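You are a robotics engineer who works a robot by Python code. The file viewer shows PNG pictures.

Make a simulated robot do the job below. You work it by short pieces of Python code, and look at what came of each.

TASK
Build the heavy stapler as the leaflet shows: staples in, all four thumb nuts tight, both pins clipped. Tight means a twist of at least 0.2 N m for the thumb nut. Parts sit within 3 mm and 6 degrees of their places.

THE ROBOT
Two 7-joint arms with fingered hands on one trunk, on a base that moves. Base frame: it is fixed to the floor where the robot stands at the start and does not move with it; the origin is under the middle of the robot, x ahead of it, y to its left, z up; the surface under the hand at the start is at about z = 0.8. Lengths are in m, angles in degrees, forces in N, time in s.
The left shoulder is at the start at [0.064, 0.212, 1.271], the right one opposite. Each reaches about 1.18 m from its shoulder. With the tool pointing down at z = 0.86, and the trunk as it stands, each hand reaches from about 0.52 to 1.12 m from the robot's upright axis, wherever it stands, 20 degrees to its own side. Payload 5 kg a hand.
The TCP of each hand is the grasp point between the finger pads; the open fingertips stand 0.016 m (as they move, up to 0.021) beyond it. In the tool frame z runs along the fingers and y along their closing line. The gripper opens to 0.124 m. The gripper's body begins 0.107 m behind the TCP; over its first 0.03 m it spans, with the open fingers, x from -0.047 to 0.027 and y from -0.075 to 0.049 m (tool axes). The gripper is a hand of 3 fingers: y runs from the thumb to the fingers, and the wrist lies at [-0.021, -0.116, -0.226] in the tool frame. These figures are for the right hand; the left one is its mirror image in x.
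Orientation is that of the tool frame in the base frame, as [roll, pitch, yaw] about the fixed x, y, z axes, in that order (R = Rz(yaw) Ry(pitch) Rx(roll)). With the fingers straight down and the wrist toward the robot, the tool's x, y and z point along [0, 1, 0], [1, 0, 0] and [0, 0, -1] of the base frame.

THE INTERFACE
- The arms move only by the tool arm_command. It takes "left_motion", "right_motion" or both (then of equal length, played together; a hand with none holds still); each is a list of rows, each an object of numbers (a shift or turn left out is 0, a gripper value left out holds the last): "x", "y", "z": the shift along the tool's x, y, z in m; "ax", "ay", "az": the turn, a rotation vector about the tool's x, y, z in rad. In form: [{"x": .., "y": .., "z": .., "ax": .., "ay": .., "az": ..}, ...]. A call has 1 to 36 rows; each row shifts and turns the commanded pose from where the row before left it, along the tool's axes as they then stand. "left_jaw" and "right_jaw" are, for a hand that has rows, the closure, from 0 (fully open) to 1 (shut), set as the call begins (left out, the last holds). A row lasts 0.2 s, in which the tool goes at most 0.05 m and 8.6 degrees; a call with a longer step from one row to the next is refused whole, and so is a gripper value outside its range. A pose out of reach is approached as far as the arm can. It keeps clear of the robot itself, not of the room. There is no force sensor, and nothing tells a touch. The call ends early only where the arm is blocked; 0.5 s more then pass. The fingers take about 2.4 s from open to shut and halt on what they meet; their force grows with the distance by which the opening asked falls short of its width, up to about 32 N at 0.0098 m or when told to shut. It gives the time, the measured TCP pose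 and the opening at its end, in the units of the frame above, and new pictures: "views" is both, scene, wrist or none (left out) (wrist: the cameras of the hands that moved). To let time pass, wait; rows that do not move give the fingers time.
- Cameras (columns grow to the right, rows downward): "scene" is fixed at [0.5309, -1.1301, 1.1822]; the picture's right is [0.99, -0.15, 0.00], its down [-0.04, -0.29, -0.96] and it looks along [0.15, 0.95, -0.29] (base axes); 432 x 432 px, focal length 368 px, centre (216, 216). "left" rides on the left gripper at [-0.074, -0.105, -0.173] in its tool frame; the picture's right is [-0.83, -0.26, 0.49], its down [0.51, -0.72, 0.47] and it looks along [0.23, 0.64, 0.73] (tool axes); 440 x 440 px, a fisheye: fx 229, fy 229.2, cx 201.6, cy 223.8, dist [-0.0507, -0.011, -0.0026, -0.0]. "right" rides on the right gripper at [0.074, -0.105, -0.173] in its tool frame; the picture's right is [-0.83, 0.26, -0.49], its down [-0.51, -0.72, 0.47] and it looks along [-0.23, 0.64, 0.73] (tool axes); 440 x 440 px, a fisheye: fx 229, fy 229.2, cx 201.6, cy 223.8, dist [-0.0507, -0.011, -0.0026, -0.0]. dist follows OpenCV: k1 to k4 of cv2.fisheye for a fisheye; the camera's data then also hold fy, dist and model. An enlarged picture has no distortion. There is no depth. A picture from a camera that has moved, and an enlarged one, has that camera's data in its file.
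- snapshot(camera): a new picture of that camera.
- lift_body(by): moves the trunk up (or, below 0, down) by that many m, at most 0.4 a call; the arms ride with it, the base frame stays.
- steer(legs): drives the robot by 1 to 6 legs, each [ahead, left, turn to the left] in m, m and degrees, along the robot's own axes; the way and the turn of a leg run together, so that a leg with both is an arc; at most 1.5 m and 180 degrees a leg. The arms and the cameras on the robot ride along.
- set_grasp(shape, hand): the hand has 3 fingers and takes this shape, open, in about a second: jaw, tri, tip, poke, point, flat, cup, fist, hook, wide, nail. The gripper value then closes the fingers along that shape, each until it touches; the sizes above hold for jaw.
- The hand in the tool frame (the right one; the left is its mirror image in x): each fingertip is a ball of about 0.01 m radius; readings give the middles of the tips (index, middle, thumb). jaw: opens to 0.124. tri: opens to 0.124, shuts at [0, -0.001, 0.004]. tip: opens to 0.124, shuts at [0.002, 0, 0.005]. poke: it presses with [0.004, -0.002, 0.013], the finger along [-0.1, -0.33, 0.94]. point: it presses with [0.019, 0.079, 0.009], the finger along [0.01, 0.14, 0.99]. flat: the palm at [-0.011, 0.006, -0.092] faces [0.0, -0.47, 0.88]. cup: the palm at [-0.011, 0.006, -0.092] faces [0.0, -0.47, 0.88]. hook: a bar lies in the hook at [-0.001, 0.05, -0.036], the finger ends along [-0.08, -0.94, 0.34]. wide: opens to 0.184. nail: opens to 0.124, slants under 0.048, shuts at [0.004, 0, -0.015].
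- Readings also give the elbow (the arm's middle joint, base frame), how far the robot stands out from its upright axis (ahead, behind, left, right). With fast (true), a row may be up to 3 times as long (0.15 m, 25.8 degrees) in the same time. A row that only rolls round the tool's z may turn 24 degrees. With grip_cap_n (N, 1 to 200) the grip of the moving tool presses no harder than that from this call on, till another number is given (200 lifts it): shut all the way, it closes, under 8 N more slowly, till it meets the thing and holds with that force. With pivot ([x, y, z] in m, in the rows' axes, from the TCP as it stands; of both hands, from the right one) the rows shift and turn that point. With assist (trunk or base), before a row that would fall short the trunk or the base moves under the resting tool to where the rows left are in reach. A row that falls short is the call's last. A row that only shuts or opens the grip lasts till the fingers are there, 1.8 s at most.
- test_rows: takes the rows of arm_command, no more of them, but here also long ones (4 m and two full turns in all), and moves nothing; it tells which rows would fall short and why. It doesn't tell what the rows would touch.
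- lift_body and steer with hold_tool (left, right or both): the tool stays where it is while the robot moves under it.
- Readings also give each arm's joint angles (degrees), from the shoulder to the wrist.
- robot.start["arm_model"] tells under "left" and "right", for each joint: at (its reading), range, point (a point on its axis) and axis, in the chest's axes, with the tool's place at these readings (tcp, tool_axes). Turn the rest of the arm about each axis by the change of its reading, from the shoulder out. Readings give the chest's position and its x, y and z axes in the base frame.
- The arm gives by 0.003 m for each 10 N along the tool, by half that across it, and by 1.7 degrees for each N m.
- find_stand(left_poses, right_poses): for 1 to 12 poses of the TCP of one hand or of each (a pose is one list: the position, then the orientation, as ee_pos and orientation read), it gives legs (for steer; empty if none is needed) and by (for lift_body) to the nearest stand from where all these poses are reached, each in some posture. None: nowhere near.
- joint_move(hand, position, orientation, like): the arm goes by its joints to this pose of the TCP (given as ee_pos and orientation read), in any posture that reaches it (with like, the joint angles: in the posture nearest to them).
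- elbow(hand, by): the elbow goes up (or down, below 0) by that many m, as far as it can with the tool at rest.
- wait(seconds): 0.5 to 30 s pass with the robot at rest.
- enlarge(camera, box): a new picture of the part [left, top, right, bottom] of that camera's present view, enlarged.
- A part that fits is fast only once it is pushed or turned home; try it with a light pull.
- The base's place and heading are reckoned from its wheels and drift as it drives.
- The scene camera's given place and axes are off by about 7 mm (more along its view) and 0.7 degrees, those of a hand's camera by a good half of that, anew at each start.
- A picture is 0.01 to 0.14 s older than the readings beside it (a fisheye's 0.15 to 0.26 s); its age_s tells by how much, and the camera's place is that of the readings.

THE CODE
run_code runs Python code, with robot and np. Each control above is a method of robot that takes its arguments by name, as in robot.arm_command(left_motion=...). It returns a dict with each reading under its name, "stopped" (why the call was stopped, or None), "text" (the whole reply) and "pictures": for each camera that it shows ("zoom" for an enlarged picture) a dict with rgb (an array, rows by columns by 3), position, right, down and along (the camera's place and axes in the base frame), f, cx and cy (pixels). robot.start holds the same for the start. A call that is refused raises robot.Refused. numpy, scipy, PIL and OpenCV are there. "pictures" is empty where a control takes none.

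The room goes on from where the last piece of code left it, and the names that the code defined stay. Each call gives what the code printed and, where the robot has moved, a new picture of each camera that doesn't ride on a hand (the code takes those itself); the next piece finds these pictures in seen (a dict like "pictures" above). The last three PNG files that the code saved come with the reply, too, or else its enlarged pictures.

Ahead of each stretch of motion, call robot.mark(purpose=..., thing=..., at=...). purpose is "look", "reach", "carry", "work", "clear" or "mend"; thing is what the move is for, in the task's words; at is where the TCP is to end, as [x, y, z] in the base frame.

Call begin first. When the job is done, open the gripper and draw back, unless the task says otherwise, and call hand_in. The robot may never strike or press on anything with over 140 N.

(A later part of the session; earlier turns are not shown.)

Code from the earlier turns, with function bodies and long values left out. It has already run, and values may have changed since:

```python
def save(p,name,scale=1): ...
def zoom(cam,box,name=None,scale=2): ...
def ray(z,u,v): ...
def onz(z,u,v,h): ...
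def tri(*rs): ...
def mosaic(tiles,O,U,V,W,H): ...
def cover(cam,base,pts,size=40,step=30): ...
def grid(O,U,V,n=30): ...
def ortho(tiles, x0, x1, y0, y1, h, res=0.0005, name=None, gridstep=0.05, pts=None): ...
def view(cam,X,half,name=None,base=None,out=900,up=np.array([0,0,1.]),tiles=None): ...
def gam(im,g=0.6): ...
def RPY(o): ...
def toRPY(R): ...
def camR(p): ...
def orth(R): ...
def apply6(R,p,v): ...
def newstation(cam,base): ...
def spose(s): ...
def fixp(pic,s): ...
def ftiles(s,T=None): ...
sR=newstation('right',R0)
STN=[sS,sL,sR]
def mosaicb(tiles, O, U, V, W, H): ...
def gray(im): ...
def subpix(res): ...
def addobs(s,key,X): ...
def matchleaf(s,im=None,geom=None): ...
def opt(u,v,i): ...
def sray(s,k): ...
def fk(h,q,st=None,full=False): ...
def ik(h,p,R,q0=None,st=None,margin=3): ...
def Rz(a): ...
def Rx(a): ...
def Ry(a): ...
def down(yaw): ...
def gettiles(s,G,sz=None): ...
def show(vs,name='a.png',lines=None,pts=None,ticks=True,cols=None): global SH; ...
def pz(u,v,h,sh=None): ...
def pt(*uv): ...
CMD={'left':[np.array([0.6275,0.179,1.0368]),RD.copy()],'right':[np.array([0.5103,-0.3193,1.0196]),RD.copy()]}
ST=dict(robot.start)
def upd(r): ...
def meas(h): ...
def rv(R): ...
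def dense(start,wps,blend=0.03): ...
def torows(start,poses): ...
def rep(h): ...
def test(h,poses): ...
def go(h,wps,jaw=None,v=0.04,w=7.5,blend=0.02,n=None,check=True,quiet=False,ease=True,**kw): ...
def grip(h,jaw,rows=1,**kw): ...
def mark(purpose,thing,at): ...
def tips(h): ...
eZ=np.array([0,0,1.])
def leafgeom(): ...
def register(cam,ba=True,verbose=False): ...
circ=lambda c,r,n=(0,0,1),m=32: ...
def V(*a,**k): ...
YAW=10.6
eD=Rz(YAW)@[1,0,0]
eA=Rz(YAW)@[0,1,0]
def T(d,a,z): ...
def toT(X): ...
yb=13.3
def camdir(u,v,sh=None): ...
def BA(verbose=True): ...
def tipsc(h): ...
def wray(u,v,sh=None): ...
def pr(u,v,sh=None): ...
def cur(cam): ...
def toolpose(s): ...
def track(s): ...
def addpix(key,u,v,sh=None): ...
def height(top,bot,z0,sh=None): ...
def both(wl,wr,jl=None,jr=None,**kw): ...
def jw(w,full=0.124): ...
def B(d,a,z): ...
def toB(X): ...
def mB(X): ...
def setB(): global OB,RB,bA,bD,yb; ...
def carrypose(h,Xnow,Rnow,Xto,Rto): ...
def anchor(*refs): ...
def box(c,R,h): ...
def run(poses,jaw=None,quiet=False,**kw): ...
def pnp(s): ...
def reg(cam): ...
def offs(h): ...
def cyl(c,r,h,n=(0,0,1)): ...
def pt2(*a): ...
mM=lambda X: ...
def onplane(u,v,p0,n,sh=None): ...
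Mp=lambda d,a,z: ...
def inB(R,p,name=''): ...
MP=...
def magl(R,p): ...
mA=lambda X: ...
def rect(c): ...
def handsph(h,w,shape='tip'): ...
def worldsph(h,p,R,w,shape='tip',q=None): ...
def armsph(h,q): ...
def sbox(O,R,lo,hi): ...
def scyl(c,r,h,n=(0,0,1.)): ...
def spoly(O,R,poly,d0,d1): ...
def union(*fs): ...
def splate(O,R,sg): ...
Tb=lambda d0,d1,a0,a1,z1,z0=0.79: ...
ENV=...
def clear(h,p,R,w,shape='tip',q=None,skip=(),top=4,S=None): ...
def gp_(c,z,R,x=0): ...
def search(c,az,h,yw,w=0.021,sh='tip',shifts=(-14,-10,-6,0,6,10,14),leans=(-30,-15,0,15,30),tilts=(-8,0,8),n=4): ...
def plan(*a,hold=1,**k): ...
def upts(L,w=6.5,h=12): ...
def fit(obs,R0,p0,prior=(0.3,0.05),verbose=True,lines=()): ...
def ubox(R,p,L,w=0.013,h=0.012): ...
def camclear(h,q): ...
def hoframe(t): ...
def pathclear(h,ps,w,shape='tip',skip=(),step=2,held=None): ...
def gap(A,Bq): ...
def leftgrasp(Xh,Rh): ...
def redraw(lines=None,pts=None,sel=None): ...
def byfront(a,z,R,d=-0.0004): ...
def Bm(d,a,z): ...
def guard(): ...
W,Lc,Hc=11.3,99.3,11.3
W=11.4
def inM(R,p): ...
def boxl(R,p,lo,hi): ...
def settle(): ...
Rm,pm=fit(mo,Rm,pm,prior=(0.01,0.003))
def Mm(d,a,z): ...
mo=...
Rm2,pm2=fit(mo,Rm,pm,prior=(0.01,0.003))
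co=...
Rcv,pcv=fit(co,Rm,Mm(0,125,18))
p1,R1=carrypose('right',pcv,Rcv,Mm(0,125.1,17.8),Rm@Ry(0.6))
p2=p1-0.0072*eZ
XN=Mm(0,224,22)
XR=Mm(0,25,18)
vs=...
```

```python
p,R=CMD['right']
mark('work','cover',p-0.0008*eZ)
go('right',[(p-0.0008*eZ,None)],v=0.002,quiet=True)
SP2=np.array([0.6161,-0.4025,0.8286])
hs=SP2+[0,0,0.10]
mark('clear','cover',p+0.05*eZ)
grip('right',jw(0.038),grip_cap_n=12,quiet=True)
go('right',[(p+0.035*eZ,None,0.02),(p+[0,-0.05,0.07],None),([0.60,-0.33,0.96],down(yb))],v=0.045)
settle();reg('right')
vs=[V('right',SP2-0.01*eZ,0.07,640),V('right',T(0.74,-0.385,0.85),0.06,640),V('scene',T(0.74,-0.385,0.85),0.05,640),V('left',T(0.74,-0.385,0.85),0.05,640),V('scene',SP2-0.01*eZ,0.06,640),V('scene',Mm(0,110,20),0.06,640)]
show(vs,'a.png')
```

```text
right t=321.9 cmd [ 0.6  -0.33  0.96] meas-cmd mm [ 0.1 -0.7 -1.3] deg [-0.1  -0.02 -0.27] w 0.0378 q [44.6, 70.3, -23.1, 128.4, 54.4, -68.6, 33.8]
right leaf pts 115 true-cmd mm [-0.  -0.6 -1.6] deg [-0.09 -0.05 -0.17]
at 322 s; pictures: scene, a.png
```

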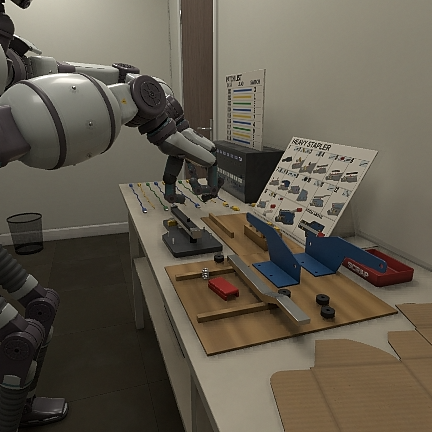

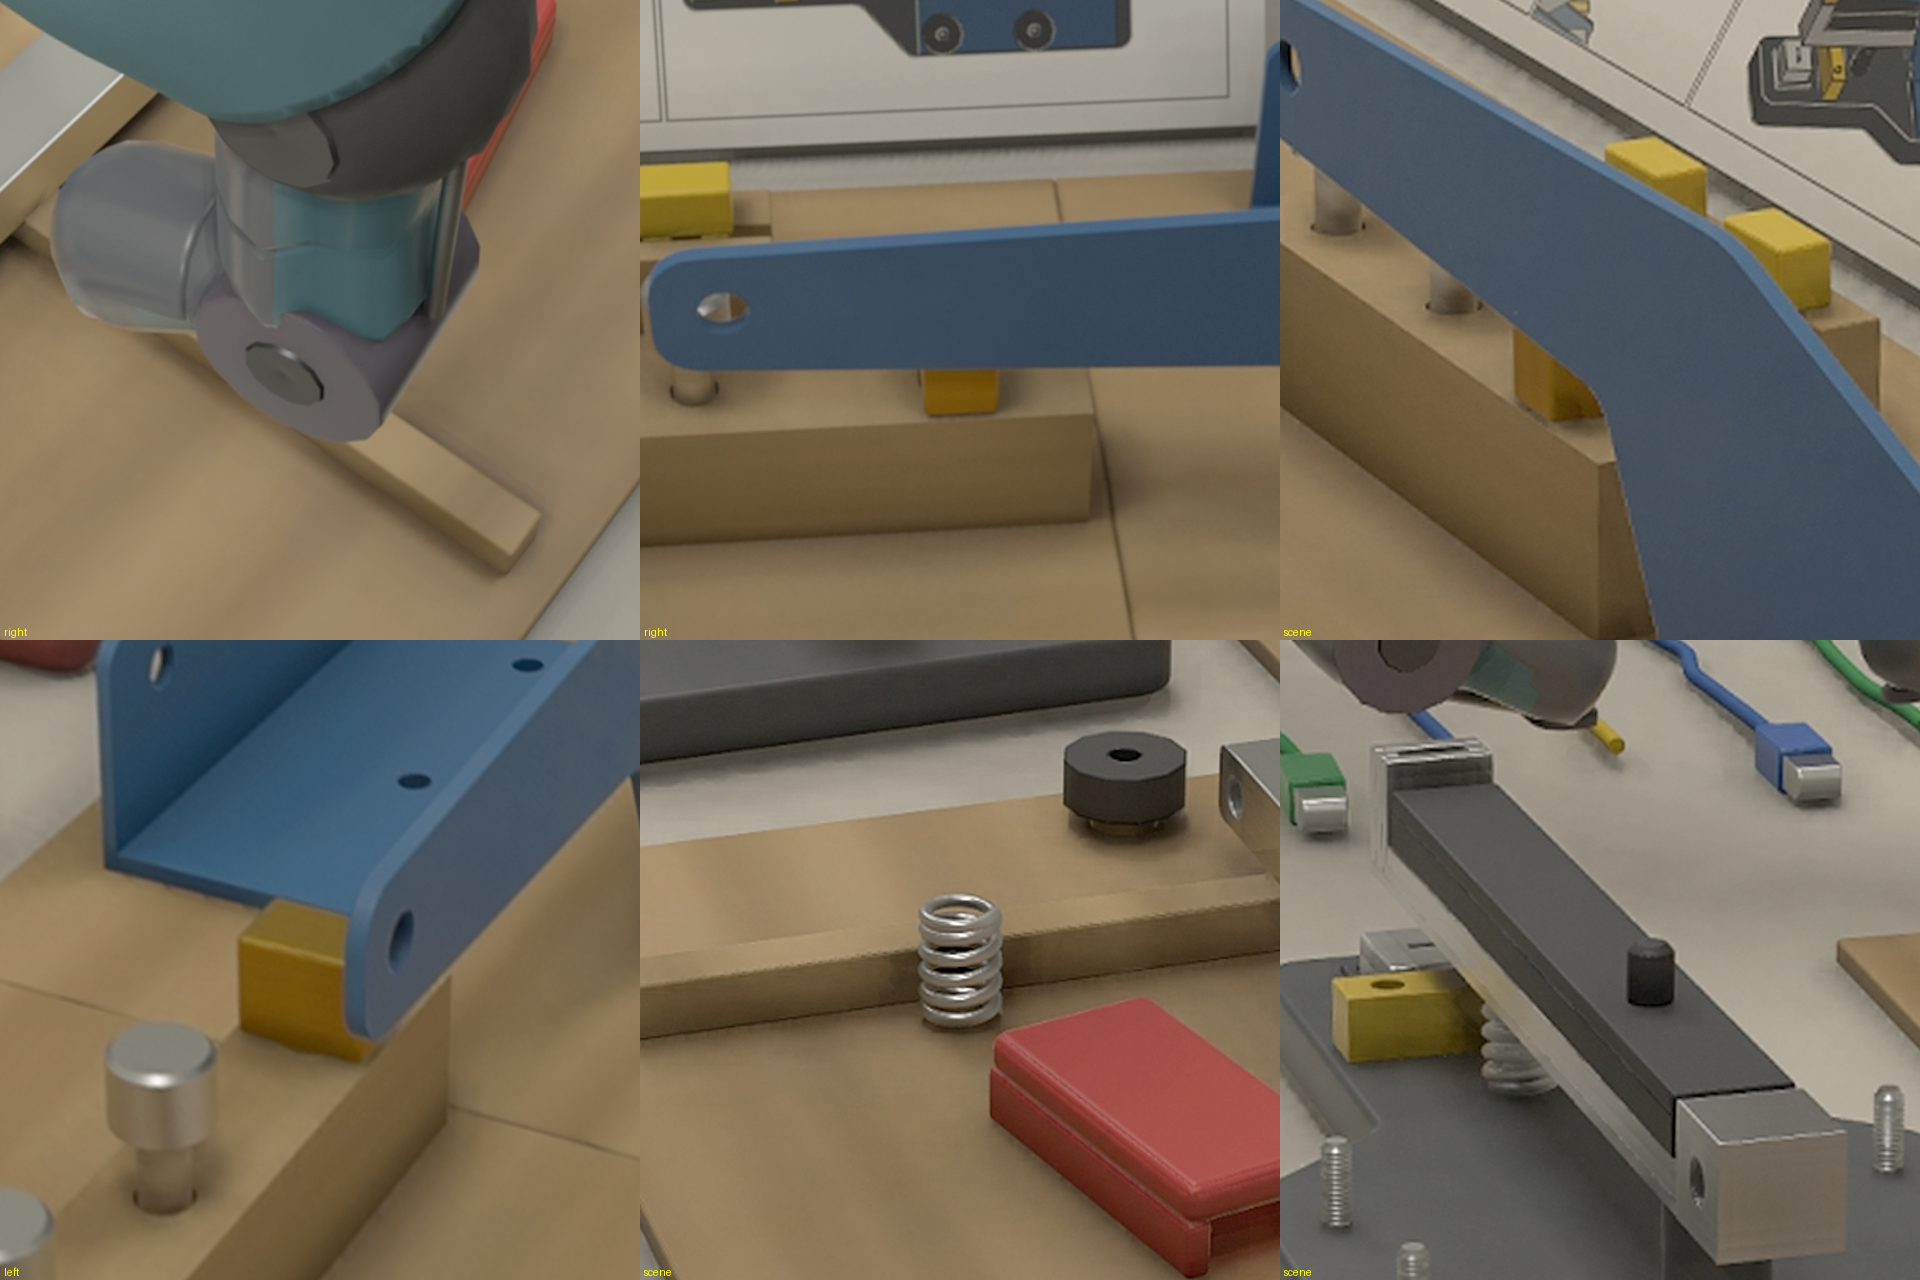

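```python
print([ (s['cam'],np.round(s['p0'],2).tolist(),len(s.get('tiles',[]))) for s in STN])
Xr=np.array([0.72,-0.50,0.82])
vs=[V('scene',Xr,0.2,950),V('left',Xr,0.2,950,s=sR,T=sR['tiles'])]
show(vs,'a.png')
```

```text
[('scene', [0.53, -1.13, 1.18], 30), ('left', [0.52, 0.11, 1.21], 59), ('right', [0.41, -0.25, 1.19], 51), ('left', [0.57, 0.33, 1.1], 0), ('left', [0.49, -0.18, 1.07], 0), ('left', [0.45, -0.04, 1.04], 0), ('right', [0.4, -0.25, 1.19], 0), ('left', [0.45, 0.09, 0.99], 0), ('left', [0.72, -0.08, 1.02], 0), ('right', [0.72, -0.41, 1.02], 0), ('left', [0.49, -0.14, 1.02], 0), ('right', [0.44, -0.28, 1.17], 0), ('left', [0.46, -0.02, 1.0], 0), ('right', [0.44, -0.31, 1.17], 0)]
at 322 s; pictures: a.png
```

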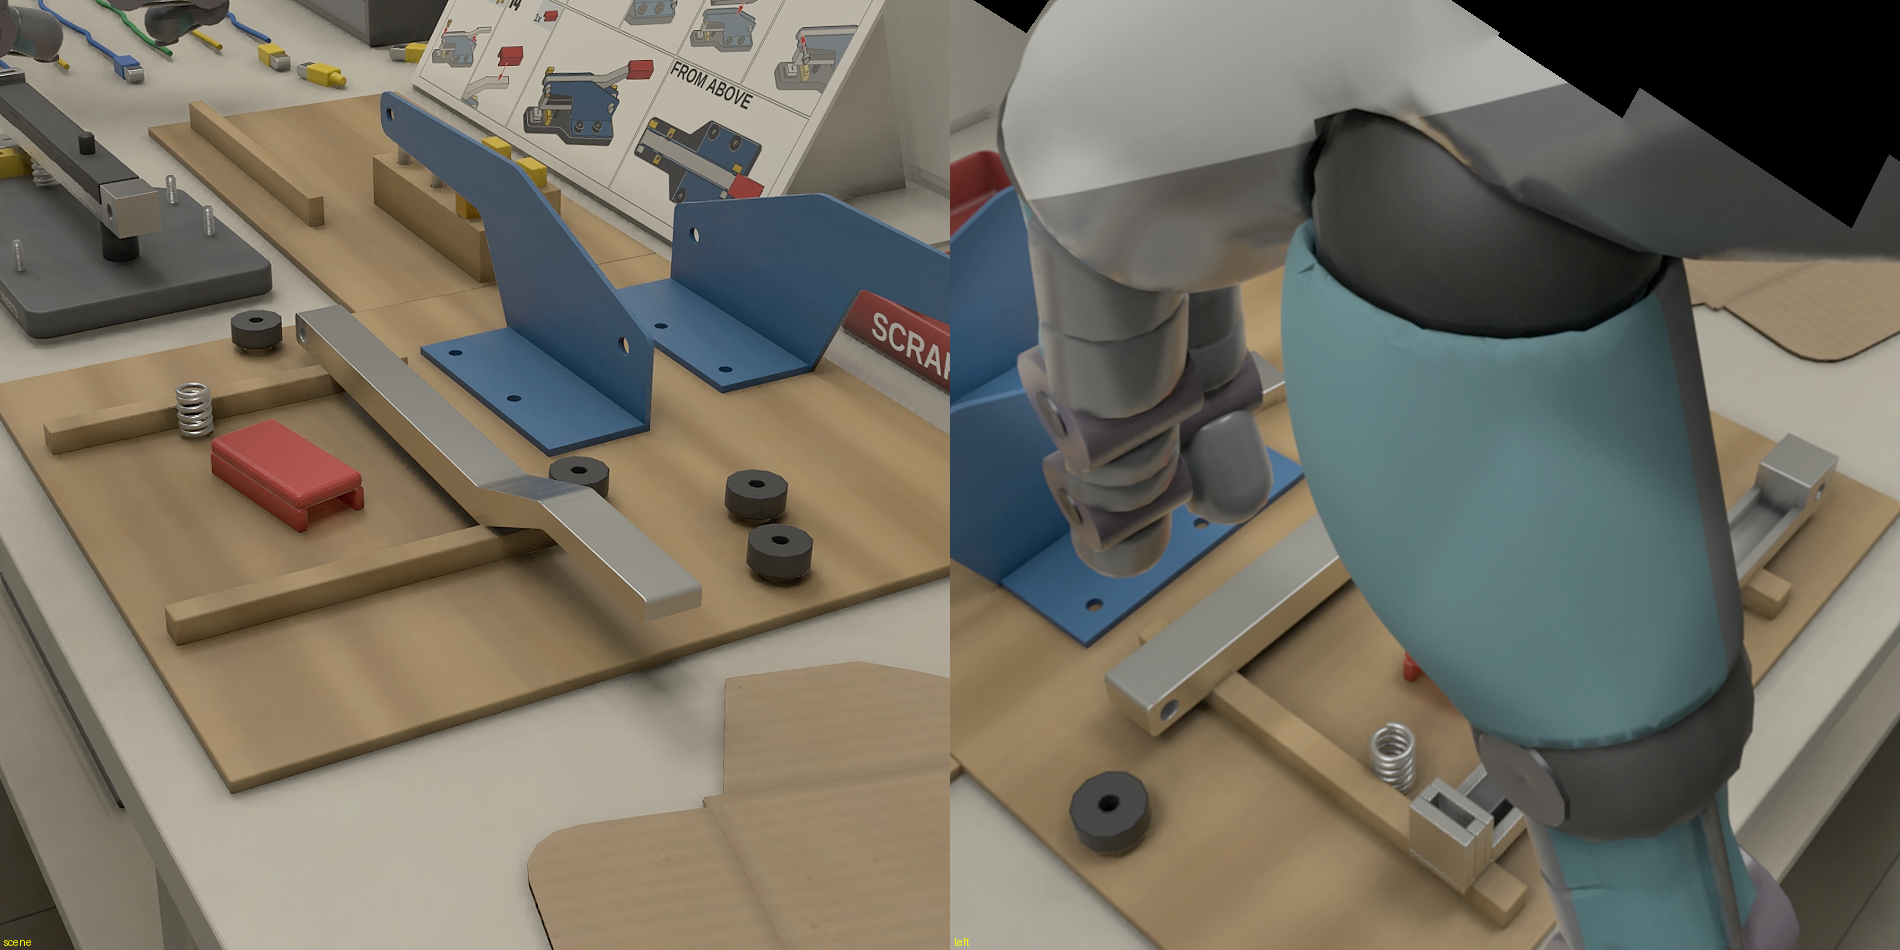

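```python
zb=0.807
print('batten h',height((50,433),(52,453),zb),height((173,621),(176,645),zb))
print('batten1',toT(pz(52,453,zb)),toT(pz(44,426,zb+.01)),toT(pz(407,359,zb+.01)),'batten2',toT(pz(176,645,zb)),toT(pz(165,607,zb+.01)))
print('grip',[toT(pz(*u,zb)) for u in((211,473),(300,531),(364,509))],height((299,499),(300,531),zb))
print('lever',pt((296,315),(1144,702)),pt((334,304),(1105,678)),pt((303,338),(1168,709)))
NUT=[pz(*u,0.8222) for u in((256,320),(579,470),(757,483),(780,540))];print(NUT)
print('spring',pt((194,388),(1392,737)))
```

```text
batten h (np.float64(0.00999894150975389), array([ 0.5513, -0.4045,  0.807 ])) (np.float64(0.010661251244009962), array([ 0.5829, -0.573 ,  0.807 ]))
batten1 [ 0.4675 -0.499   0.807 ] [ 0.4672 -0.4912  0.817 ] [ 0.6418 -0.5     0.817 ] batten2 [ 0.4675 -0.6704  0.807 ] [ 0.468  -0.6588  0.817 ]
grip [array([ 0.5244, -0.5489,  0.807 ]), array([ 0.5403, -0.6131,  0.807 ]), array([ 0.5712, -0.6082,  0.807 ])] (np.float64(0.015122614670150747), array([ 0.6438, -0.5033,  0.807 ]))
lever (array([ 0.6768, -0.3435,  0.8345]), [0.0019, 0.0019]) (array([ 0.6957, -0.3382,  0.8348]), [0.0005, 0.0005]) (array([ 0.6775, -0.3513,  0.8248]), [0.0009, 0.0009])
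[array([ 0.6596, -0.3188,  0.8222]), array([ 0.7621, -0.5119,  0.8222]), array([ 0.8293, -0.5433,  0.8222]), array([ 0.8189, -0.5887,  0.8222])]
spring (array([ 0.617 , -0.4027,  0.8296]), [0.0003, 0.0003])
at 322 s; pictures: none, as the robot has not moved
```

```python
l0=np.array([0.6768,-0.3435,0.8345]);l1=pz(478,487,0.8345);lv=(l0-l1)/np.linalg.norm(l0-l1);ylv=np.degrees(np.arctan2(lv[1],lv[0]))-90;print(l1,ylv,np.linalg.norm(l0-l1))
RLv=Rz(ylv);ld=RLv[:,0]
for uv in((536,500),(646,604),(647,621),(478,521),(536,530)):
    X=onplane(*uv,l0,ld);print(uv,((X-l0)@RLv*1000).round(1))
ENV.pop('cover');
ENV['batten1']=Tb(0.467,0.642,-0.502,-0.490,0.817);ENV['batten2']=Tb(0.467,0.642,-0.671,-0.659,0.817)
g0=pz(211,473,zb);g1_=pz(300,531,zb);gv=(g0-g1_)/np.linalg.norm(g0-g1_);ygr=np.degrees(np.arctan2(gv[1],gv[0]))-90;print('grip yaw',ygr,np.linalg.norm(g0-g1_))
ENV['grip']=sbox(g1_,Rz(ygr),(0,0,0),(0.032,0.067,0.016))
ENV['lever']=union(sbox(l0,RLv,(0,-0.21,-0.018),(0.021,0.002,0)),sbox(l0,RLv,(0,-0.335,-0.018),(0.021,-0.21,0.035)))
for i,n in enumerate(NUT): ENV[f'nut{i+1}']=scyl(np.r_[n[:2],0.807],0.013,0.0153)
ENV['cover']=union(sbox(pm,Rm,(-.0114,0.025,0.01),(.0114,0.225,0.0217)),scyl(Mm(0,76.5,21.6),0.0042,0.011))
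SP2=np.array([0.6166,-0.4026,0.8296])
for y in(-20,0,13,40,70,100):
    R=down(y);g=np.r_[SP2[:2],0.8255]-R@[0.002,0,0];q,e,a=ik('right',g,R,ST['right_joint angles']);print('spring',y,clear('right',g,R,0.03,q=q,skip=('spring1',)),camclear('right',q))
print([k for k in ENV]); print(ENV['spring1'](np.array([SP2])))
```

```text
[ 0.7109 -0.5356  0.8345] 10.062852041536715 0.19505459426321245
(536, 500) [  -0.  -243.7   18.6]
(646, 604) [  -0.  -323.1   18.1]
(647, 621) [  -0.  -324.3   12. ]
(478, 521) [  -0.  -195.1  -15.7]
(536, 530) [  -0.  -244.2    5.8]
grip yaw 24.430995987849286 0.06617962647270546
spring -20 [(-5.5, 'batten1'), (4.3, 'boardR'), (6.0, 'grip'), (9.5, 'table')] 109
spring 0 [(-3.8, 'batten1'), (4.3, 'boardR'), (9.5, 'table'), (16.0, 'grip')] 101
spring 13 [(-1.0, 'batten1'), (4.3, 'boardR'), (9.5, 'table'), (20.8, 'lever')] 94
spring 40 [(-5.5, 'batten1'), (4.3, 'boardR'), (9.5, 'table'), (17.3, 'grip')] 69
spring 70 [(-5.4, 'batten1'), (4.1, 'grip'), (4.3, 'boardR'), (9.5, 'table')] 32
spring 100 [(-3.0, 'batten1'), (-1.6, 'grip'), (4.3, 'boardR'), (9.5, 'table')] 4
['table', 'boardL', 'boardR', 'leaflet', 'pinholder', 'pin1', 'pin2', 'driver', 'clipholder', 'clip1', 'clip2', 'fence', 'plateA', 'plateB', 'nut1', 'nut2', 'nut3', 'spring1', 'base', 'mag', 'batten1', 'batten2', 'grip', 'lever', 'nut4', 'cover']
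[-0.0014]
at 322 s; pictures: none, as the robot has not moved
```

```python
Xd=T(0.74,-0.385,0.846)
vs=[V('left',Xd,0.025,640),V('right',Xd,0.025,640),V('scene',Xd,0.025,640)]
show(vs,'a.png')
res=[]
for h,ys in(('right',(100.6,10.6)),('left',(-79.4,10.6))):
  for y in ys:
    for tx in(-30,-20,-10,0,10,20,30):
      for ty in(-20,-10,0,10,20):
        R=down(y)@Rx(tx)@Ry(ty);x=0.002 if h=='right' else -0.002
        g=T(0.7405,-0.3845,0.849)-R@[x,0,0.0045];q,e,a=ik(h,g,R,ST[h+'_joint angles'])
        if e>1: continue
        c=clear(h,g,R,0.022 if y!=10.6 else 0.03,q=q,skip=('driver','pinholder'),top=2);c2=clear(h,g,R,0.022,skip=[k for k in ENV if k!='pinholder'])
        res.append((c[0][0],h,y,tx,ty,c,c2,camclear(h,q)))
res.sort(key=lambda r:-r[0])
for r in res[:14]:print(r)
print([r for r in res if r[3]==0 and r[4]==0])
```

```text
(13.8, 'right', 100.6, -30, 10, [(13.8, 'pin2'), (22.4, 'boardL')], [(-7.9, 'pinholder')], -6)
(10.1, 'right', 100.6, -30, 0, [(10.1, 'plateA'), (13.9, 'pin2')], [(-7.6, 'pinholder')], -2)
(10.1, 'left', -79.4, 20, -10, [(10.1, 'pin2'), (21.1, 'plateA')], [(-4.0, 'pinholder')], 40)
(9.7, 'left', -79.4, 20, 0, [(9.7, 'plateA'), (10.2, 'pin2')], [(-3.8, 'pinholder')], 53)
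(9.3, 'right', 100.6, -20, 0, [(9.3, 'pin2'), (13.4, 'plateA')], [(-4.2, 'pinholder')], -3)
(9.3, 'right', 100.6, -20, 10, [(9.3, 'pin2'), (22.2, 'plateA')], [(-4.6, 'pinholder')], -11)
(7.3, 'left', -79.4, 30, 0, [(7.3, 'plateA'), (13.7, 'pin2')], [(-6.9, 'pinholder')], 42)
(5.8, 'left', -79.4, 10, -20, [(5.8, 'pin2'), (25.2, 'plateA')], [(-0.8, 'pinholder')], 31)
(5.7, 'left', -79.4, 10, -10, [(5.7, 'pin2'), (21.4, 'plateA')], [(-0.6, 'pinholder')], 49)
(5.6, 'left', -79.4, 10, 0, [(5.6, 'pin2'), (11.6, 'plateA')], [(-0.5, 'pinholder')], 58)
(4.0, 'right', 100.6, -10, 20, [(4.0, 'pin2'), (25.1, 'plateA')], [(-1.4, 'pinholder')], -19)
(3.9, 'right', 100.6, -10, 10, [(3.9, 'pin2'), (22.0, 'plateA')], [(-1.0, 'pinholder')], -12)
(3.8, 'right', 100.6, -10, 0, [(3.8, 'pin2'), (15.4, 'plateA')], [(-0.7, 'pinholder')], -1)
(3.7, 'right', 100.6, -10, -10, [(3.7, 'pin2'), (4.9, 'plateA')], [(-0.3, 'pinholder')], 17)
[(-0.0, 'left', -79.4, 0, 0, [(-0.0, 'pin2'), (13.1, 'plateA')], [(3.0, 'pinholder')], 62), (-1.5, 'right', 100.6, 0, 0, [(-1.5, 'pin2'), (16.3, 'plateA')], [(3.0, 'pinholder')], 2), (-11.5, 'right', 10.6, 0, 0, [(-11.5, 'plateA'), (33.3, 'boardL')], [(4.9, 'pinholder')], 95), (-11.6, 'left', 10.6, 0, 0, [(-11.6, 'plateA'), (27.0, 'pin2')], [(4.9, 'pinholder')], 116)]
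at 322 s; pictures: a.png
```

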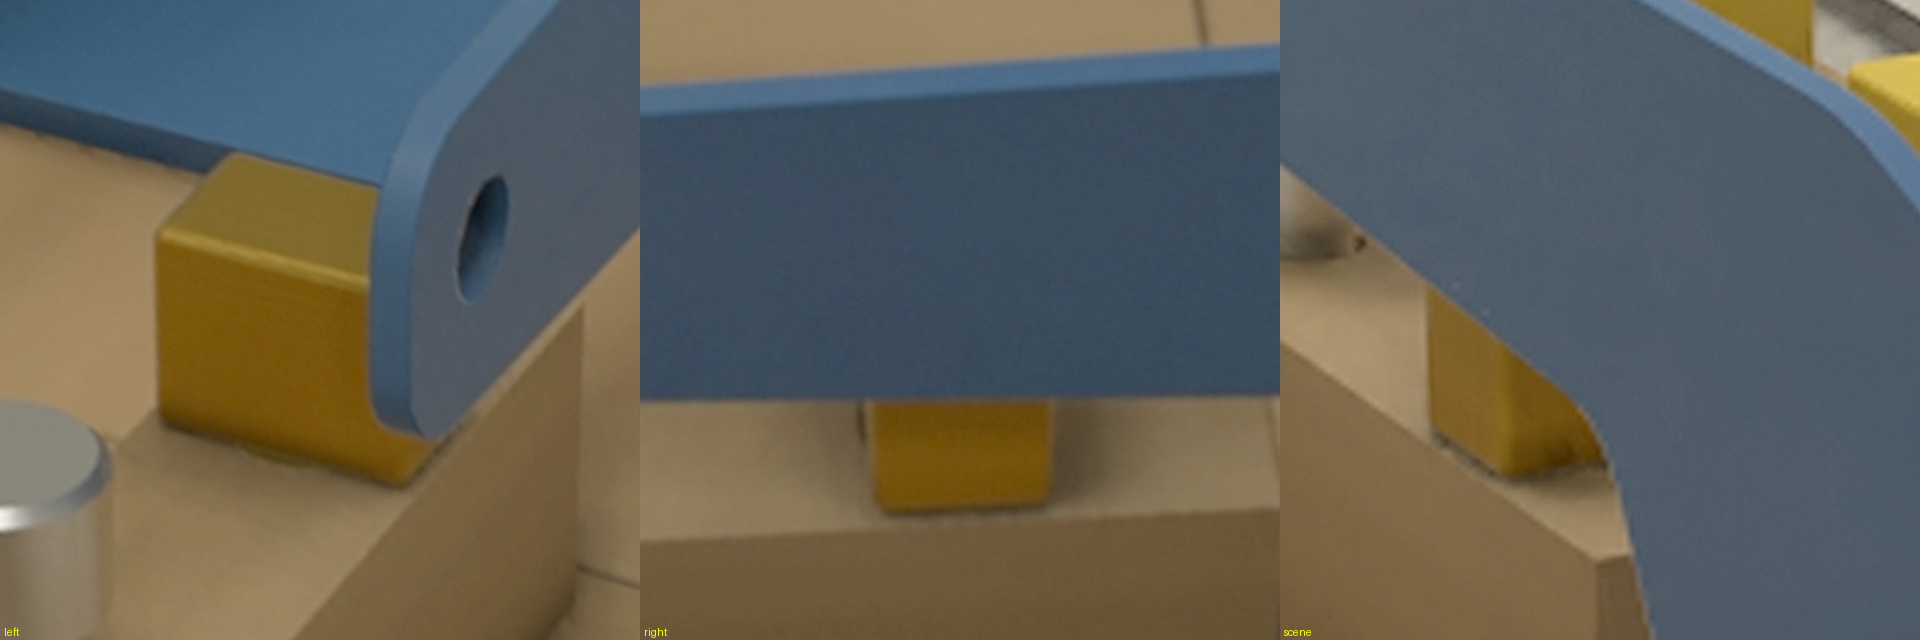

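```python
reg('left')
print(toT(pt((405,488),(877,511),(1430,437))[0]),pt((405,488),(877,511),(1430,437))[1])
print(toT(pt((1049,506),(1507,478))[0]),pt((1049,506),(1507,478))[1])
zh=0.8365
d_nf=pz(405,488,zh);d_ff=pz(162,420,zh);print(toT(d_nf),toT(d_ff),height((157,235),(162,420),zh)[0])
ht=height((157,235),(162,420),zh)[0]
print(toT(pz(234,154,zh+ht)),toT(pz(157,235,zh+ht)),toT(pz(877,511,zh)),toT(pz(1049,506,zh)),toT(pz(1430,437,zh)),toT(pz(1507,478,zh)),toT(pz(1605,466,zh)))
```

```text
left leaf pts 115 true-cmd mm [-0.4 -0.5  0.4] deg [ 0.25 -0.19  0.18]
[ 0.7286 -0.378   0.8363] [0.0003, 0.0005, 0.0004]
[ 0.7286 -0.3911  0.8366] [0.0002, 0.0002]
[ 0.7284 -0.3781  0.8365] [ 0.7496 -0.3782  0.8365] 0.017060337818566085
[ 0.7501 -0.3916  0.8536] [ 0.7498 -0.3781  0.8536] [ 0.7289 -0.3777  0.8365] [ 0.7284 -0.3911  0.8365] [ 0.7278 -0.3795  0.8365] [ 0.7291 -0.3905  0.8365] [ 0.7371 -0.3916  0.8365]
at 322 s; pictures: 3026_zoom.png, 3027_zoom.png, 3028_zoom.png
```

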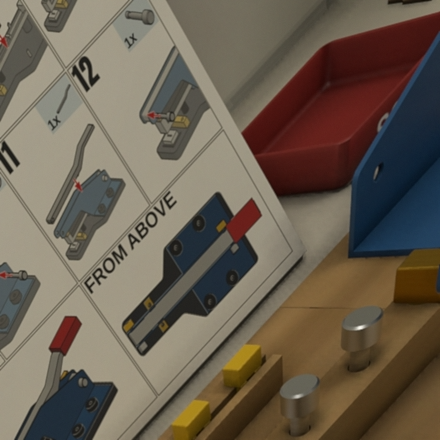

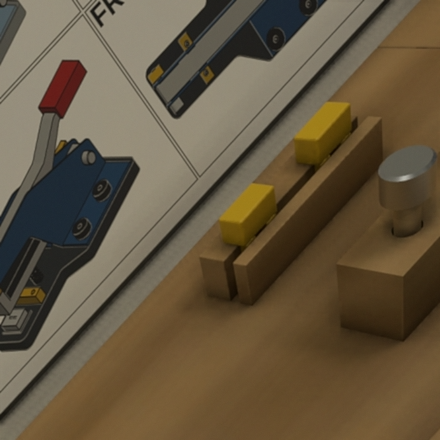

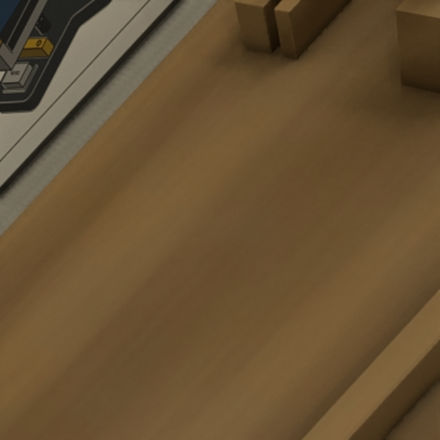

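```python
DRV=T(0.7392,-0.3846,0.8537)
ENV['driver']=Tb(0.7284,0.750,-0.3912,-0.378,0.8537)
for y in(-79,-72,-66,-60):
  for tx in(0,4,8):
    R=down(y)@Rx(tx);g=DRV-0.0035*eZ-R@[-0.0015,0,0.0048];q,e,a=ik('left',g,R,ST['left_joint angles'])
    print(y,tx,clear('left',g,R,0.019,q=q,skip=('driver',),top=3),np.round(q),camclear('left',q))
```

```text
-79 0 [(1.8, 'pin2'), (4.5, 'pinholder'), (11.9, 'plateA')] [ 95.   5. -81.  61.  88. -53. -30.] 62
-79 4 [(3.2, 'pinholder'), (4.2, 'pin2'), (11.4, 'plateA')] [ 97.   3. -83.  59.  87. -56. -29.] 61
-79 8 [(1.9, 'pinholder'), (6.3, 'pin2'), (10.7, 'plateA')] [ 98.   1. -84.  56.  86. -59. -28.] 59
-72 0 [(2.0, 'pin2'), (4.5, 'pinholder'), (12.5, 'plateA')] [ 97.   6. -85.  64.  84. -50. -19.] 70
-72 4 [(3.2, 'pinholder'), (4.3, 'pin2'), (13.0, 'plateA')] [ 98.   4. -85.  62.  84. -53. -18.] 68
-72 8 [(1.9, 'pinholder'), (6.3, 'pin2'), (13.5, 'plateA')] [ 99.   2. -86.  59.  83. -57. -18.] 66
-66 0 [(2.8, 'pin2'), (4.5, 'pinholder'), (8.4, 'plateA')] [ 98.   7. -88.  67.  80. -47.  -8.] 77
-66 4 [(3.2, 'pinholder'), (5.0, 'pin2'), (9.3, 'plateA')] [ 99.   5. -88.  64.  80. -51.  -8.] 75
-66 8 [(1.9, 'pinholder'), (6.9, 'pin2'), (10.3, 'plateA')] [ 99.   3. -88.  61.  80. -55.  -9.] 72
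-60 0 [(4.2, 'pin2'), (4.5, 'pinholder'), (4.5, 'plateA')] [100.   8. -91.  69.  75. -45.   3.] 83
-60 4 [(3.2, 'pinholder'), (5.8, 'plateA'), (6.3, 'pin2')] [100.   6. -90.  66.  76. -50.   2.] 81
-60 8 [(1.9, 'pinholder'), (7.1, 'plateA'), (8.0, 'pin2')] [100.   3. -89.  63.  77. -54.   0.] 78
at 322 s; pictures: none, as the robot has not moved
```

```python
guard()
Rd=down(-70)@Rx(3);gd=DRV-0.0035*eZ-Rd@[-0.0015,0,0.0048]
Rs=down(8)@Rx(-2);gs=np.r_[SP2[:2],0.8257]-Rs@[0.002,0,0.0048]
wl=[(T(0.75,-0.25,0.945),down(-55)),(gd+0.055*eZ+0.005*eD,Rd),(gd+0.028*eZ,None,0.015)]
wr=[(gs+0.06*eZ,Rs),(gs+0.025*eZ,None,0.015)]
pl=plan('left',wl);pr_=plan('right',wr,n=len(pl)-1)
A=pathclear('left',pl,0.022);Bq=pathclear('right',pr_,0.05)
print(min(gap(a,b) for a,b in zip(A,Bq)))
```

```text
left 15 rows; ik err 0.0 end q [ 98.   5. -83.  65.  80. -55. -14.] cam 70 [('plateA', (14.3, 14)), ('driver', (17.6, 14)), ('pin2', (18.0, 14)), ('pin1', (58.8, 8))]
right 15 rows; ik err 0.0 end q [ 36.  75. -29. 119.  47. -50.  37.] cam 99 [('spring1', (22.7, 14)), ('batten1', (24.1, 14)), ('lever', (29.5, 14)), ('nut1', (108.8, 2))]
0.1548721367272343
at 322 s; pictures: none, as the robot has not moved
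```

```python
mark('reach','second spring and driver',gs)
upd(robot.set_grasp(shape='tip',hand='right'))
assert test('left',pl) and test('right',pr_)
run({'left':pl,'right':pr_},{'left':jw(0.019),'right':jw(0.028)},grip_cap_n=12)
settle();reg('left');reg('right')
print(ST['left_fingertips'],ST['right_fingertips'])
def tipsr(h):
    p,R=toolpose(cur(h));return p+np.array(ST[h+'_fingertips'])@R.T
def tipc(h,vs):
    tp=tipsr(h);return [circ(tp[i],r,tp[i]-v['position'] if False else v['along']) for v in vs[:1] for i,r in((0,0.0095),(2,0.0105))]
tl=tipsr('left');tr=tipsr('right')
print('left',toT(tl[0]),toT(tl[2]),toT((tl[0]+tl[2])/2),toT(DRV));print('right',(tr[0]+tr[2])/2,SP2)
vs=[V('left',DRV+0.01*eZ,0.04,600),V('right',DRV+0.01*eZ,0.04,600),V('scene',DRV+0.01*eZ,0.04,600),V('left',SP2+0.005*eZ,0.04,600),V('right',SP2+0.005*eZ,0.04,600),V('scene',SP2+0.005*eZ,0.04,600)]
show(vs,'a.png',pts=np.r_[tl[[0,2]],tr[[0,2]],[DRV,SP2]],lines=boxl(Rz(YAW),DRV,(-10.8,-6.6,-17.2),(10.8,6.6,0)))
```

```text
left t=326.8 cmd [ 0.7988 -0.2418  0.883 ] meas-cmd mm [-1.5 -1.1  0.1] deg [ 0.13 -0.06 -0.2 ] w 0.0195 q [108.7, 5.1, -102.0, 65.3, 97.7, -43.0, -13.4]
right t=326.8 cmd [ 0.6167 -0.4046  0.8555] meas-cmd mm [ 0.3  1.3 -0.8] deg [ 0.2   0.03 -0.2 ] w 0.03 q [31.9, 73.0, -23.4, 119.1, 46.7, -51.4, 35.1]
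left leaf pts 32 true-cmd mm [-2.5 -2.2  0.1] deg [ 0.04  0.01 -0.26]
right leaf pts 66 true-cmd mm [-0.2 -0.1 -1. ] deg [ 0.22 -0.03 -0.12]
[[-0.0024, 0.0191, 0.0039], [0.0115, -0.0041, -0.0576], [0.0, -0.02, 0.0031]] [[0.0018, 0.0232, 0.0049], [-0.0128, -0.0044, -0.0561], [0.0005, -0.0248, 0.0029]]
left [ 0.7385 -0.4053  0.8781] [ 0.7347 -0.3664  0.881 ] [ 0.7366 -0.3858  0.8796] [ 0.7392 -0.3846  0.8537]
right [ 0.6157 -0.4037  0.8506] [ 0.6166 -0.4026  0.8296]
at 327 s; pictures: scene, a.png
```

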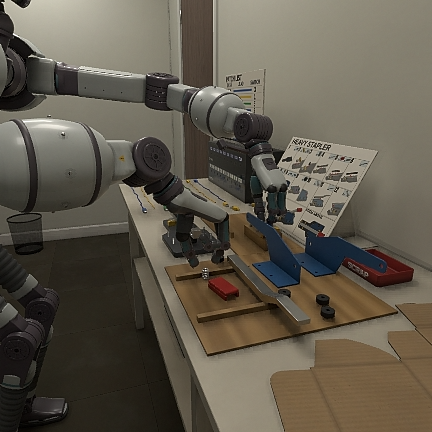

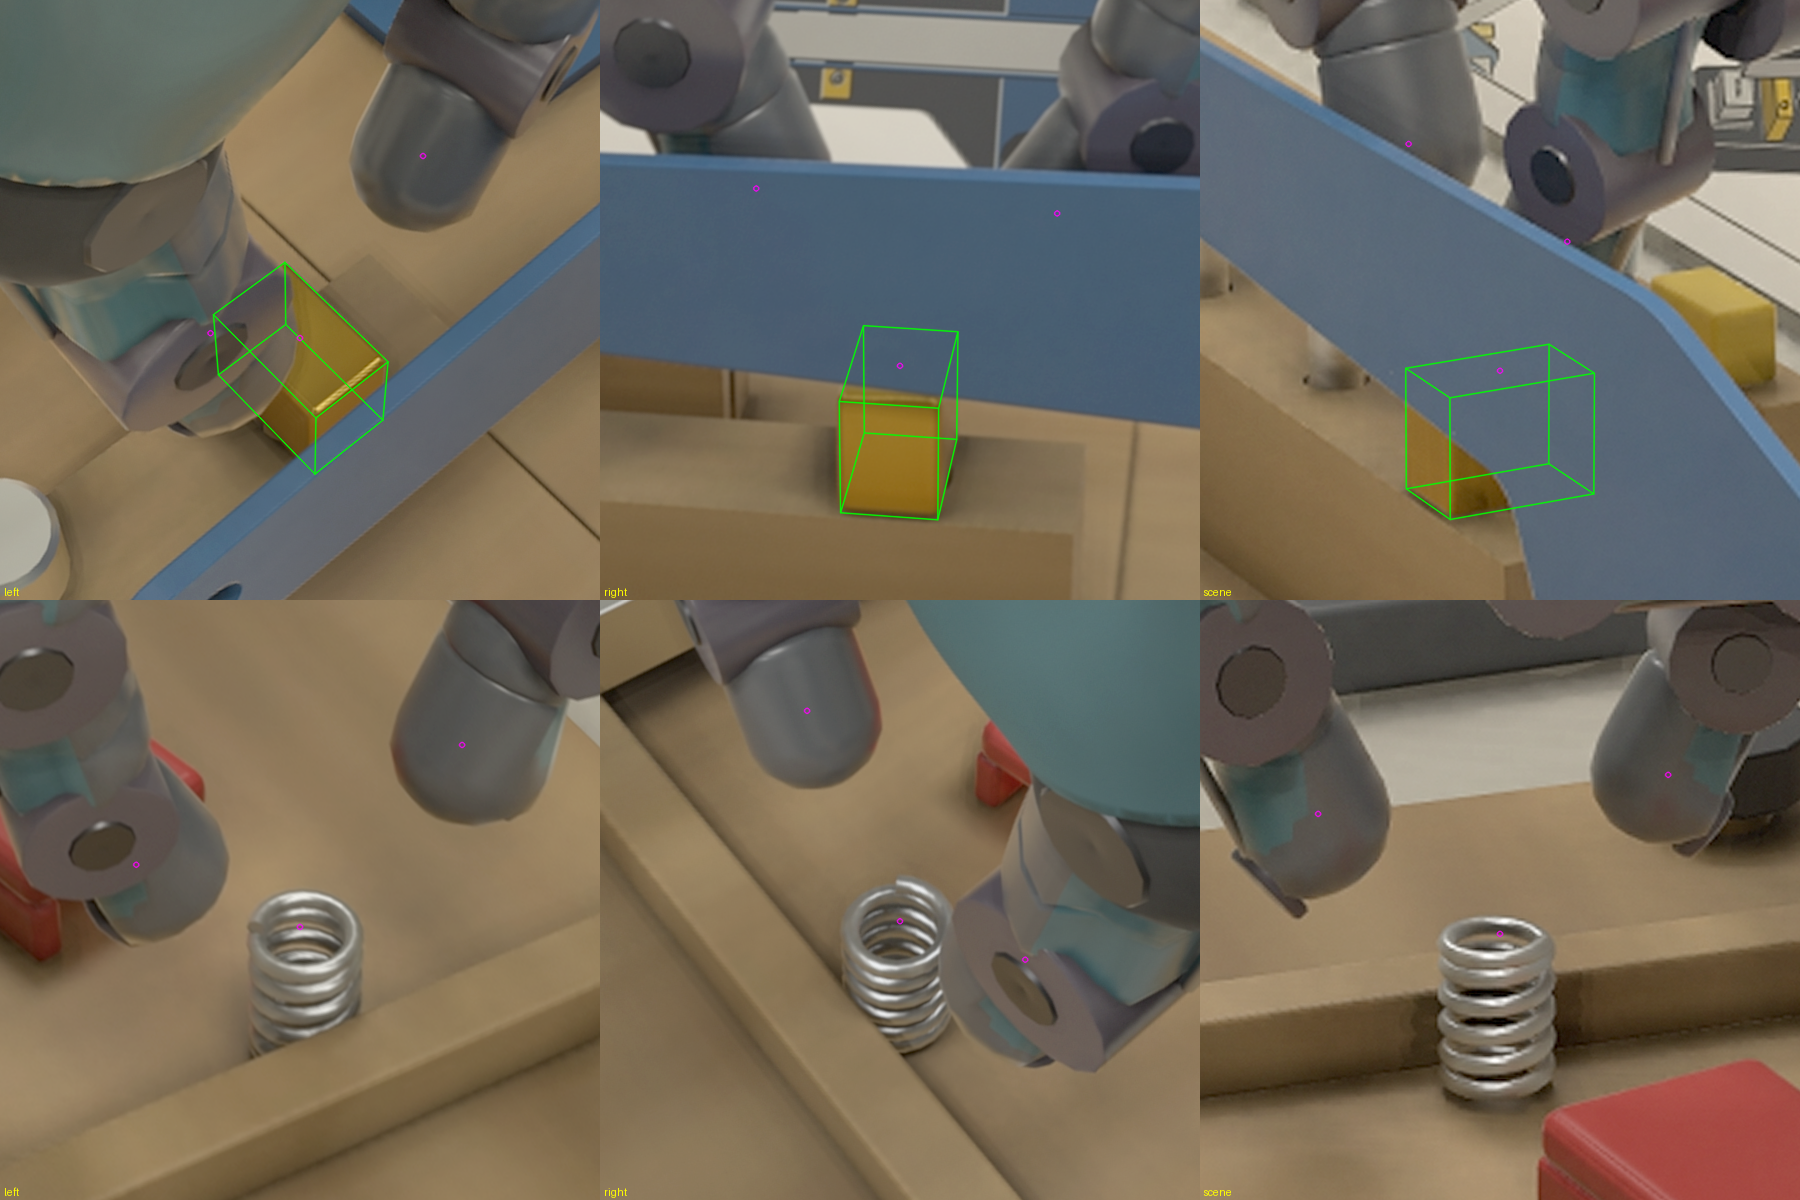

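```python
gl=CMD['left'][0]+0.0032*eD+0.0012*eA-0.0293*eZ; gr=CMD['right'][0]+[0.0005,0.001,-0.0246]
both([(gl+0.02*eZ,None,0.008),(gl,None,0.006)],[(gr+0.016*eZ,None,0.008),(gr,None,0.005)],blend=0.002)
run({'left':[tuple(CMD['left'])],'right':[tuple(CMD['right'])]},{'left':1,'right':1},grip_cap_n=9)
print(ST['left_fingertips'],ST['right_fingertips'])
mark('carry','second spring and driver',gr+0.05*eZ)
both([(gl+0.03*eZ,None,0.008),(gl+0.075*eZ,None,0.02)],[(gr+0.015*eZ,None,0.008),(gr+0.075*eZ,None,0.015)])
settle();print(ST['left_fingertips'],ST['right_fingertips'])
X1=DRV+0.06*eZ;X2=SP2+0.065*eZ
vs=[V('left',X1,0.035,600),V('right',X1,0.035,600),V('scene',X1,0.035,600),V('left',X2,0.03,600),V('right',X2,0.03,600),V('scene',X2,0.03,600)]
show(vs,'a.png')
```

```text
left t=329.1 cmd [ 0.8018 -0.24    0.8537] meas-cmd mm [-0.3 -0.6  0.4] deg [ 0.13 -0.06 -0.2 ] w 0.0199 q [106.1, 4.5, -101.6, 62.9, 97.1, -42.2, -15.5]
right t=329.1 cmd [ 0.6172 -0.4036  0.8309] meas-cmd mm [-1.8  0.5 -0.7] deg [ 0.2   0.03 -0.1 ] w 0.0287 q [31.0, 71.2, -24.2, 117.8, 44.5, -50.3, 34.9]
left t=330.5 cmd [ 0.8018 -0.24    0.8537] meas-cmd mm [-0.2 -0.2  0.2] deg [ 0.13 -0.06 -0.2 ] w 0.0114 q [106.1, 4.5, -101.6, 62.9, 97.0, -42.2, -15.5]
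right t=330.5 cmd [ 0.6172 -0.4036  0.8309] meas-cmd mm [-1.7  0.6 -0.9] deg [ 0.2   0.03 -0.3 ] w 0.0141 q [31.0, 71.2, -24.2, 117.8, 44.5, -50.3, 34.9]
[[-0.0033, 0.0151, 0.0046], [0.0122, -0.0047, -0.0641], [-0.0001, -0.015, 0.0022]] [[0.0024, 0.0143, 0.0053], [-0.0133, -0.0044, -0.0585], [-0.0003, -0.0158, 0.0027]]
left t=332.6 cmd [ 0.8018 -0.24    0.9287] meas-cmd mm [ 0.3 -0.8 -0.7] deg [ 0.03  0.22 -0.2 ] w 0.0113 q [111.4, 5.7, -100.2, 66.1, 99.3, -46.1, -13.3]
right t=332.6 cmd [ 0.6172 -0.4036  0.9059] meas-cmd mm [-0.   0.  -1.8] deg [ 0.1   0.01 -0.1 ] w 0.0126 q [34.2, 75.7, -21.1, 121.8, 51.3, -54.6, 35.1]
[[-0.0033, 0.0151, 0.0046], [0.0112, -0.0026, -0.0705], [0.0003, -0.0134, 0.0031]] [[0.0024, 0.0143, 0.0053], [-0.0132, -0.0051, -0.0718], [-0.0003, -0.0158, 0.0027]]
at 333 s; pictures: scene, a.png
```

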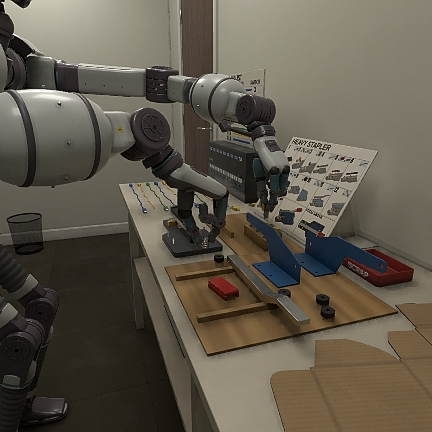

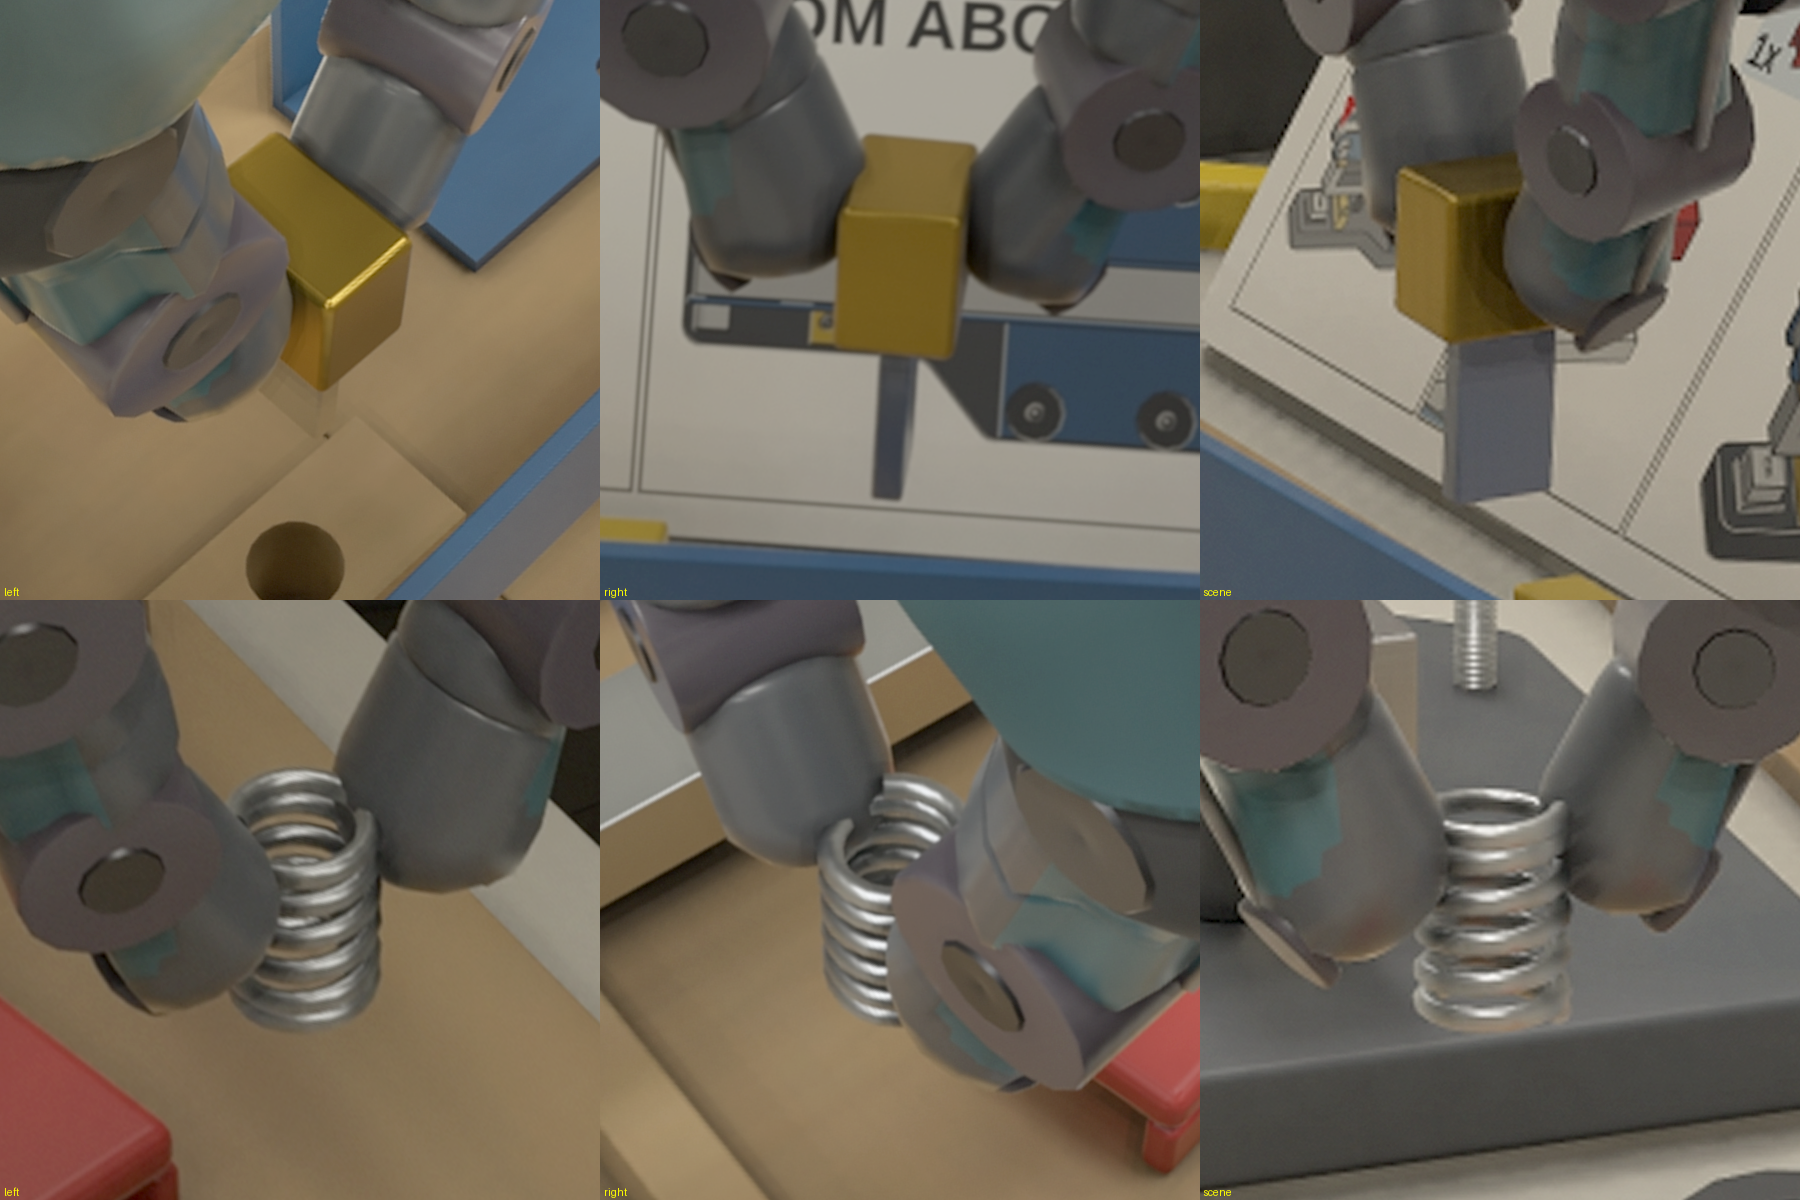

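```python
reg('left');reg('right')
hx,hy,hz=10.8,6.6,-17.2
do=[((-hx,hy,0),(840,208)),((-hx,-hy,0),(963,216)),((hx,hy,0),(865,134)),((hx,-hy,0),(977,144)),((-hx,hy,hz),(833,350)),((-hx,-hy,hz),(954,361)),
((-hx,hy,0),(1399,170)),((-hx,-hy,0),(1450,198)),((-hx,hy,hz),(1395,305)),((-hx,-hy,hz),(1446,344)),
((-hx,hy,0),(328,304)),((-hx,-hy,0),(411,238)),((hx,-hy,0),(277,130)),((-hx,hy,hz),(322,391)),((-hx,-hy,hz),(402,328))]
Rdr,pdr=fit(do,Rz(YAW),DRV+0.075*eZ);inB(Rdr,pdr,'driver')
for uv in(((872,497),(1444,494)),((901,500),(1458,503))):
    X,e=pt(*uv);print(((X-pdr)@Rdr*1000).round(1),e)
X=pt((901,500),(1458,503))[0];print(((onplane(1551,490,X,Rdr[:,1])-pdr)@Rdr*1000).round(1))
st,e=pt((300,822),(893,842),(1497,812));sb,e2=pt((305,985),(1493,1008));print(st,e,sb,e2,(st-sb)*1000)
```

```text
left leaf pts 46 true-cmd mm [-0.8 -2.  -0. ] deg [ 0.09  0.28 -0.25]
right leaf pts 71 true-cmd mm [-0.7 -0.1 -0.3] deg [ 0.21 -0.02 -0.1 ]
res mm [0.4 0.9 0.2 0.2 0.4 0.5 0.5 0.2 0.2 0.4 0.4 0.2 0.4 0.2 0.3] []
driver in B: pos [ 178.2 -147.   111.2] rot deg (about d,a,z) [ 3.05  1.02 -1.29]
[ -5.7   1.8 -39.5] [0.0001, 0.0001]
[ -5.7  -1.6 -39.4] [0.0001, 0.0001]
[  6.7  -1.6 -39.5]
[ 0.6162 -0.4025  0.9042] [0.0003, 0.0002, 0.0002] [ 0.6158 -0.402   0.8828] [0.0002, 0.0002] [ 0.4476 -0.4446 21.3688]
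at 333 s; pictures: 3160_zoom.png, 3161_zoom.png, 3162_zoom.png
```

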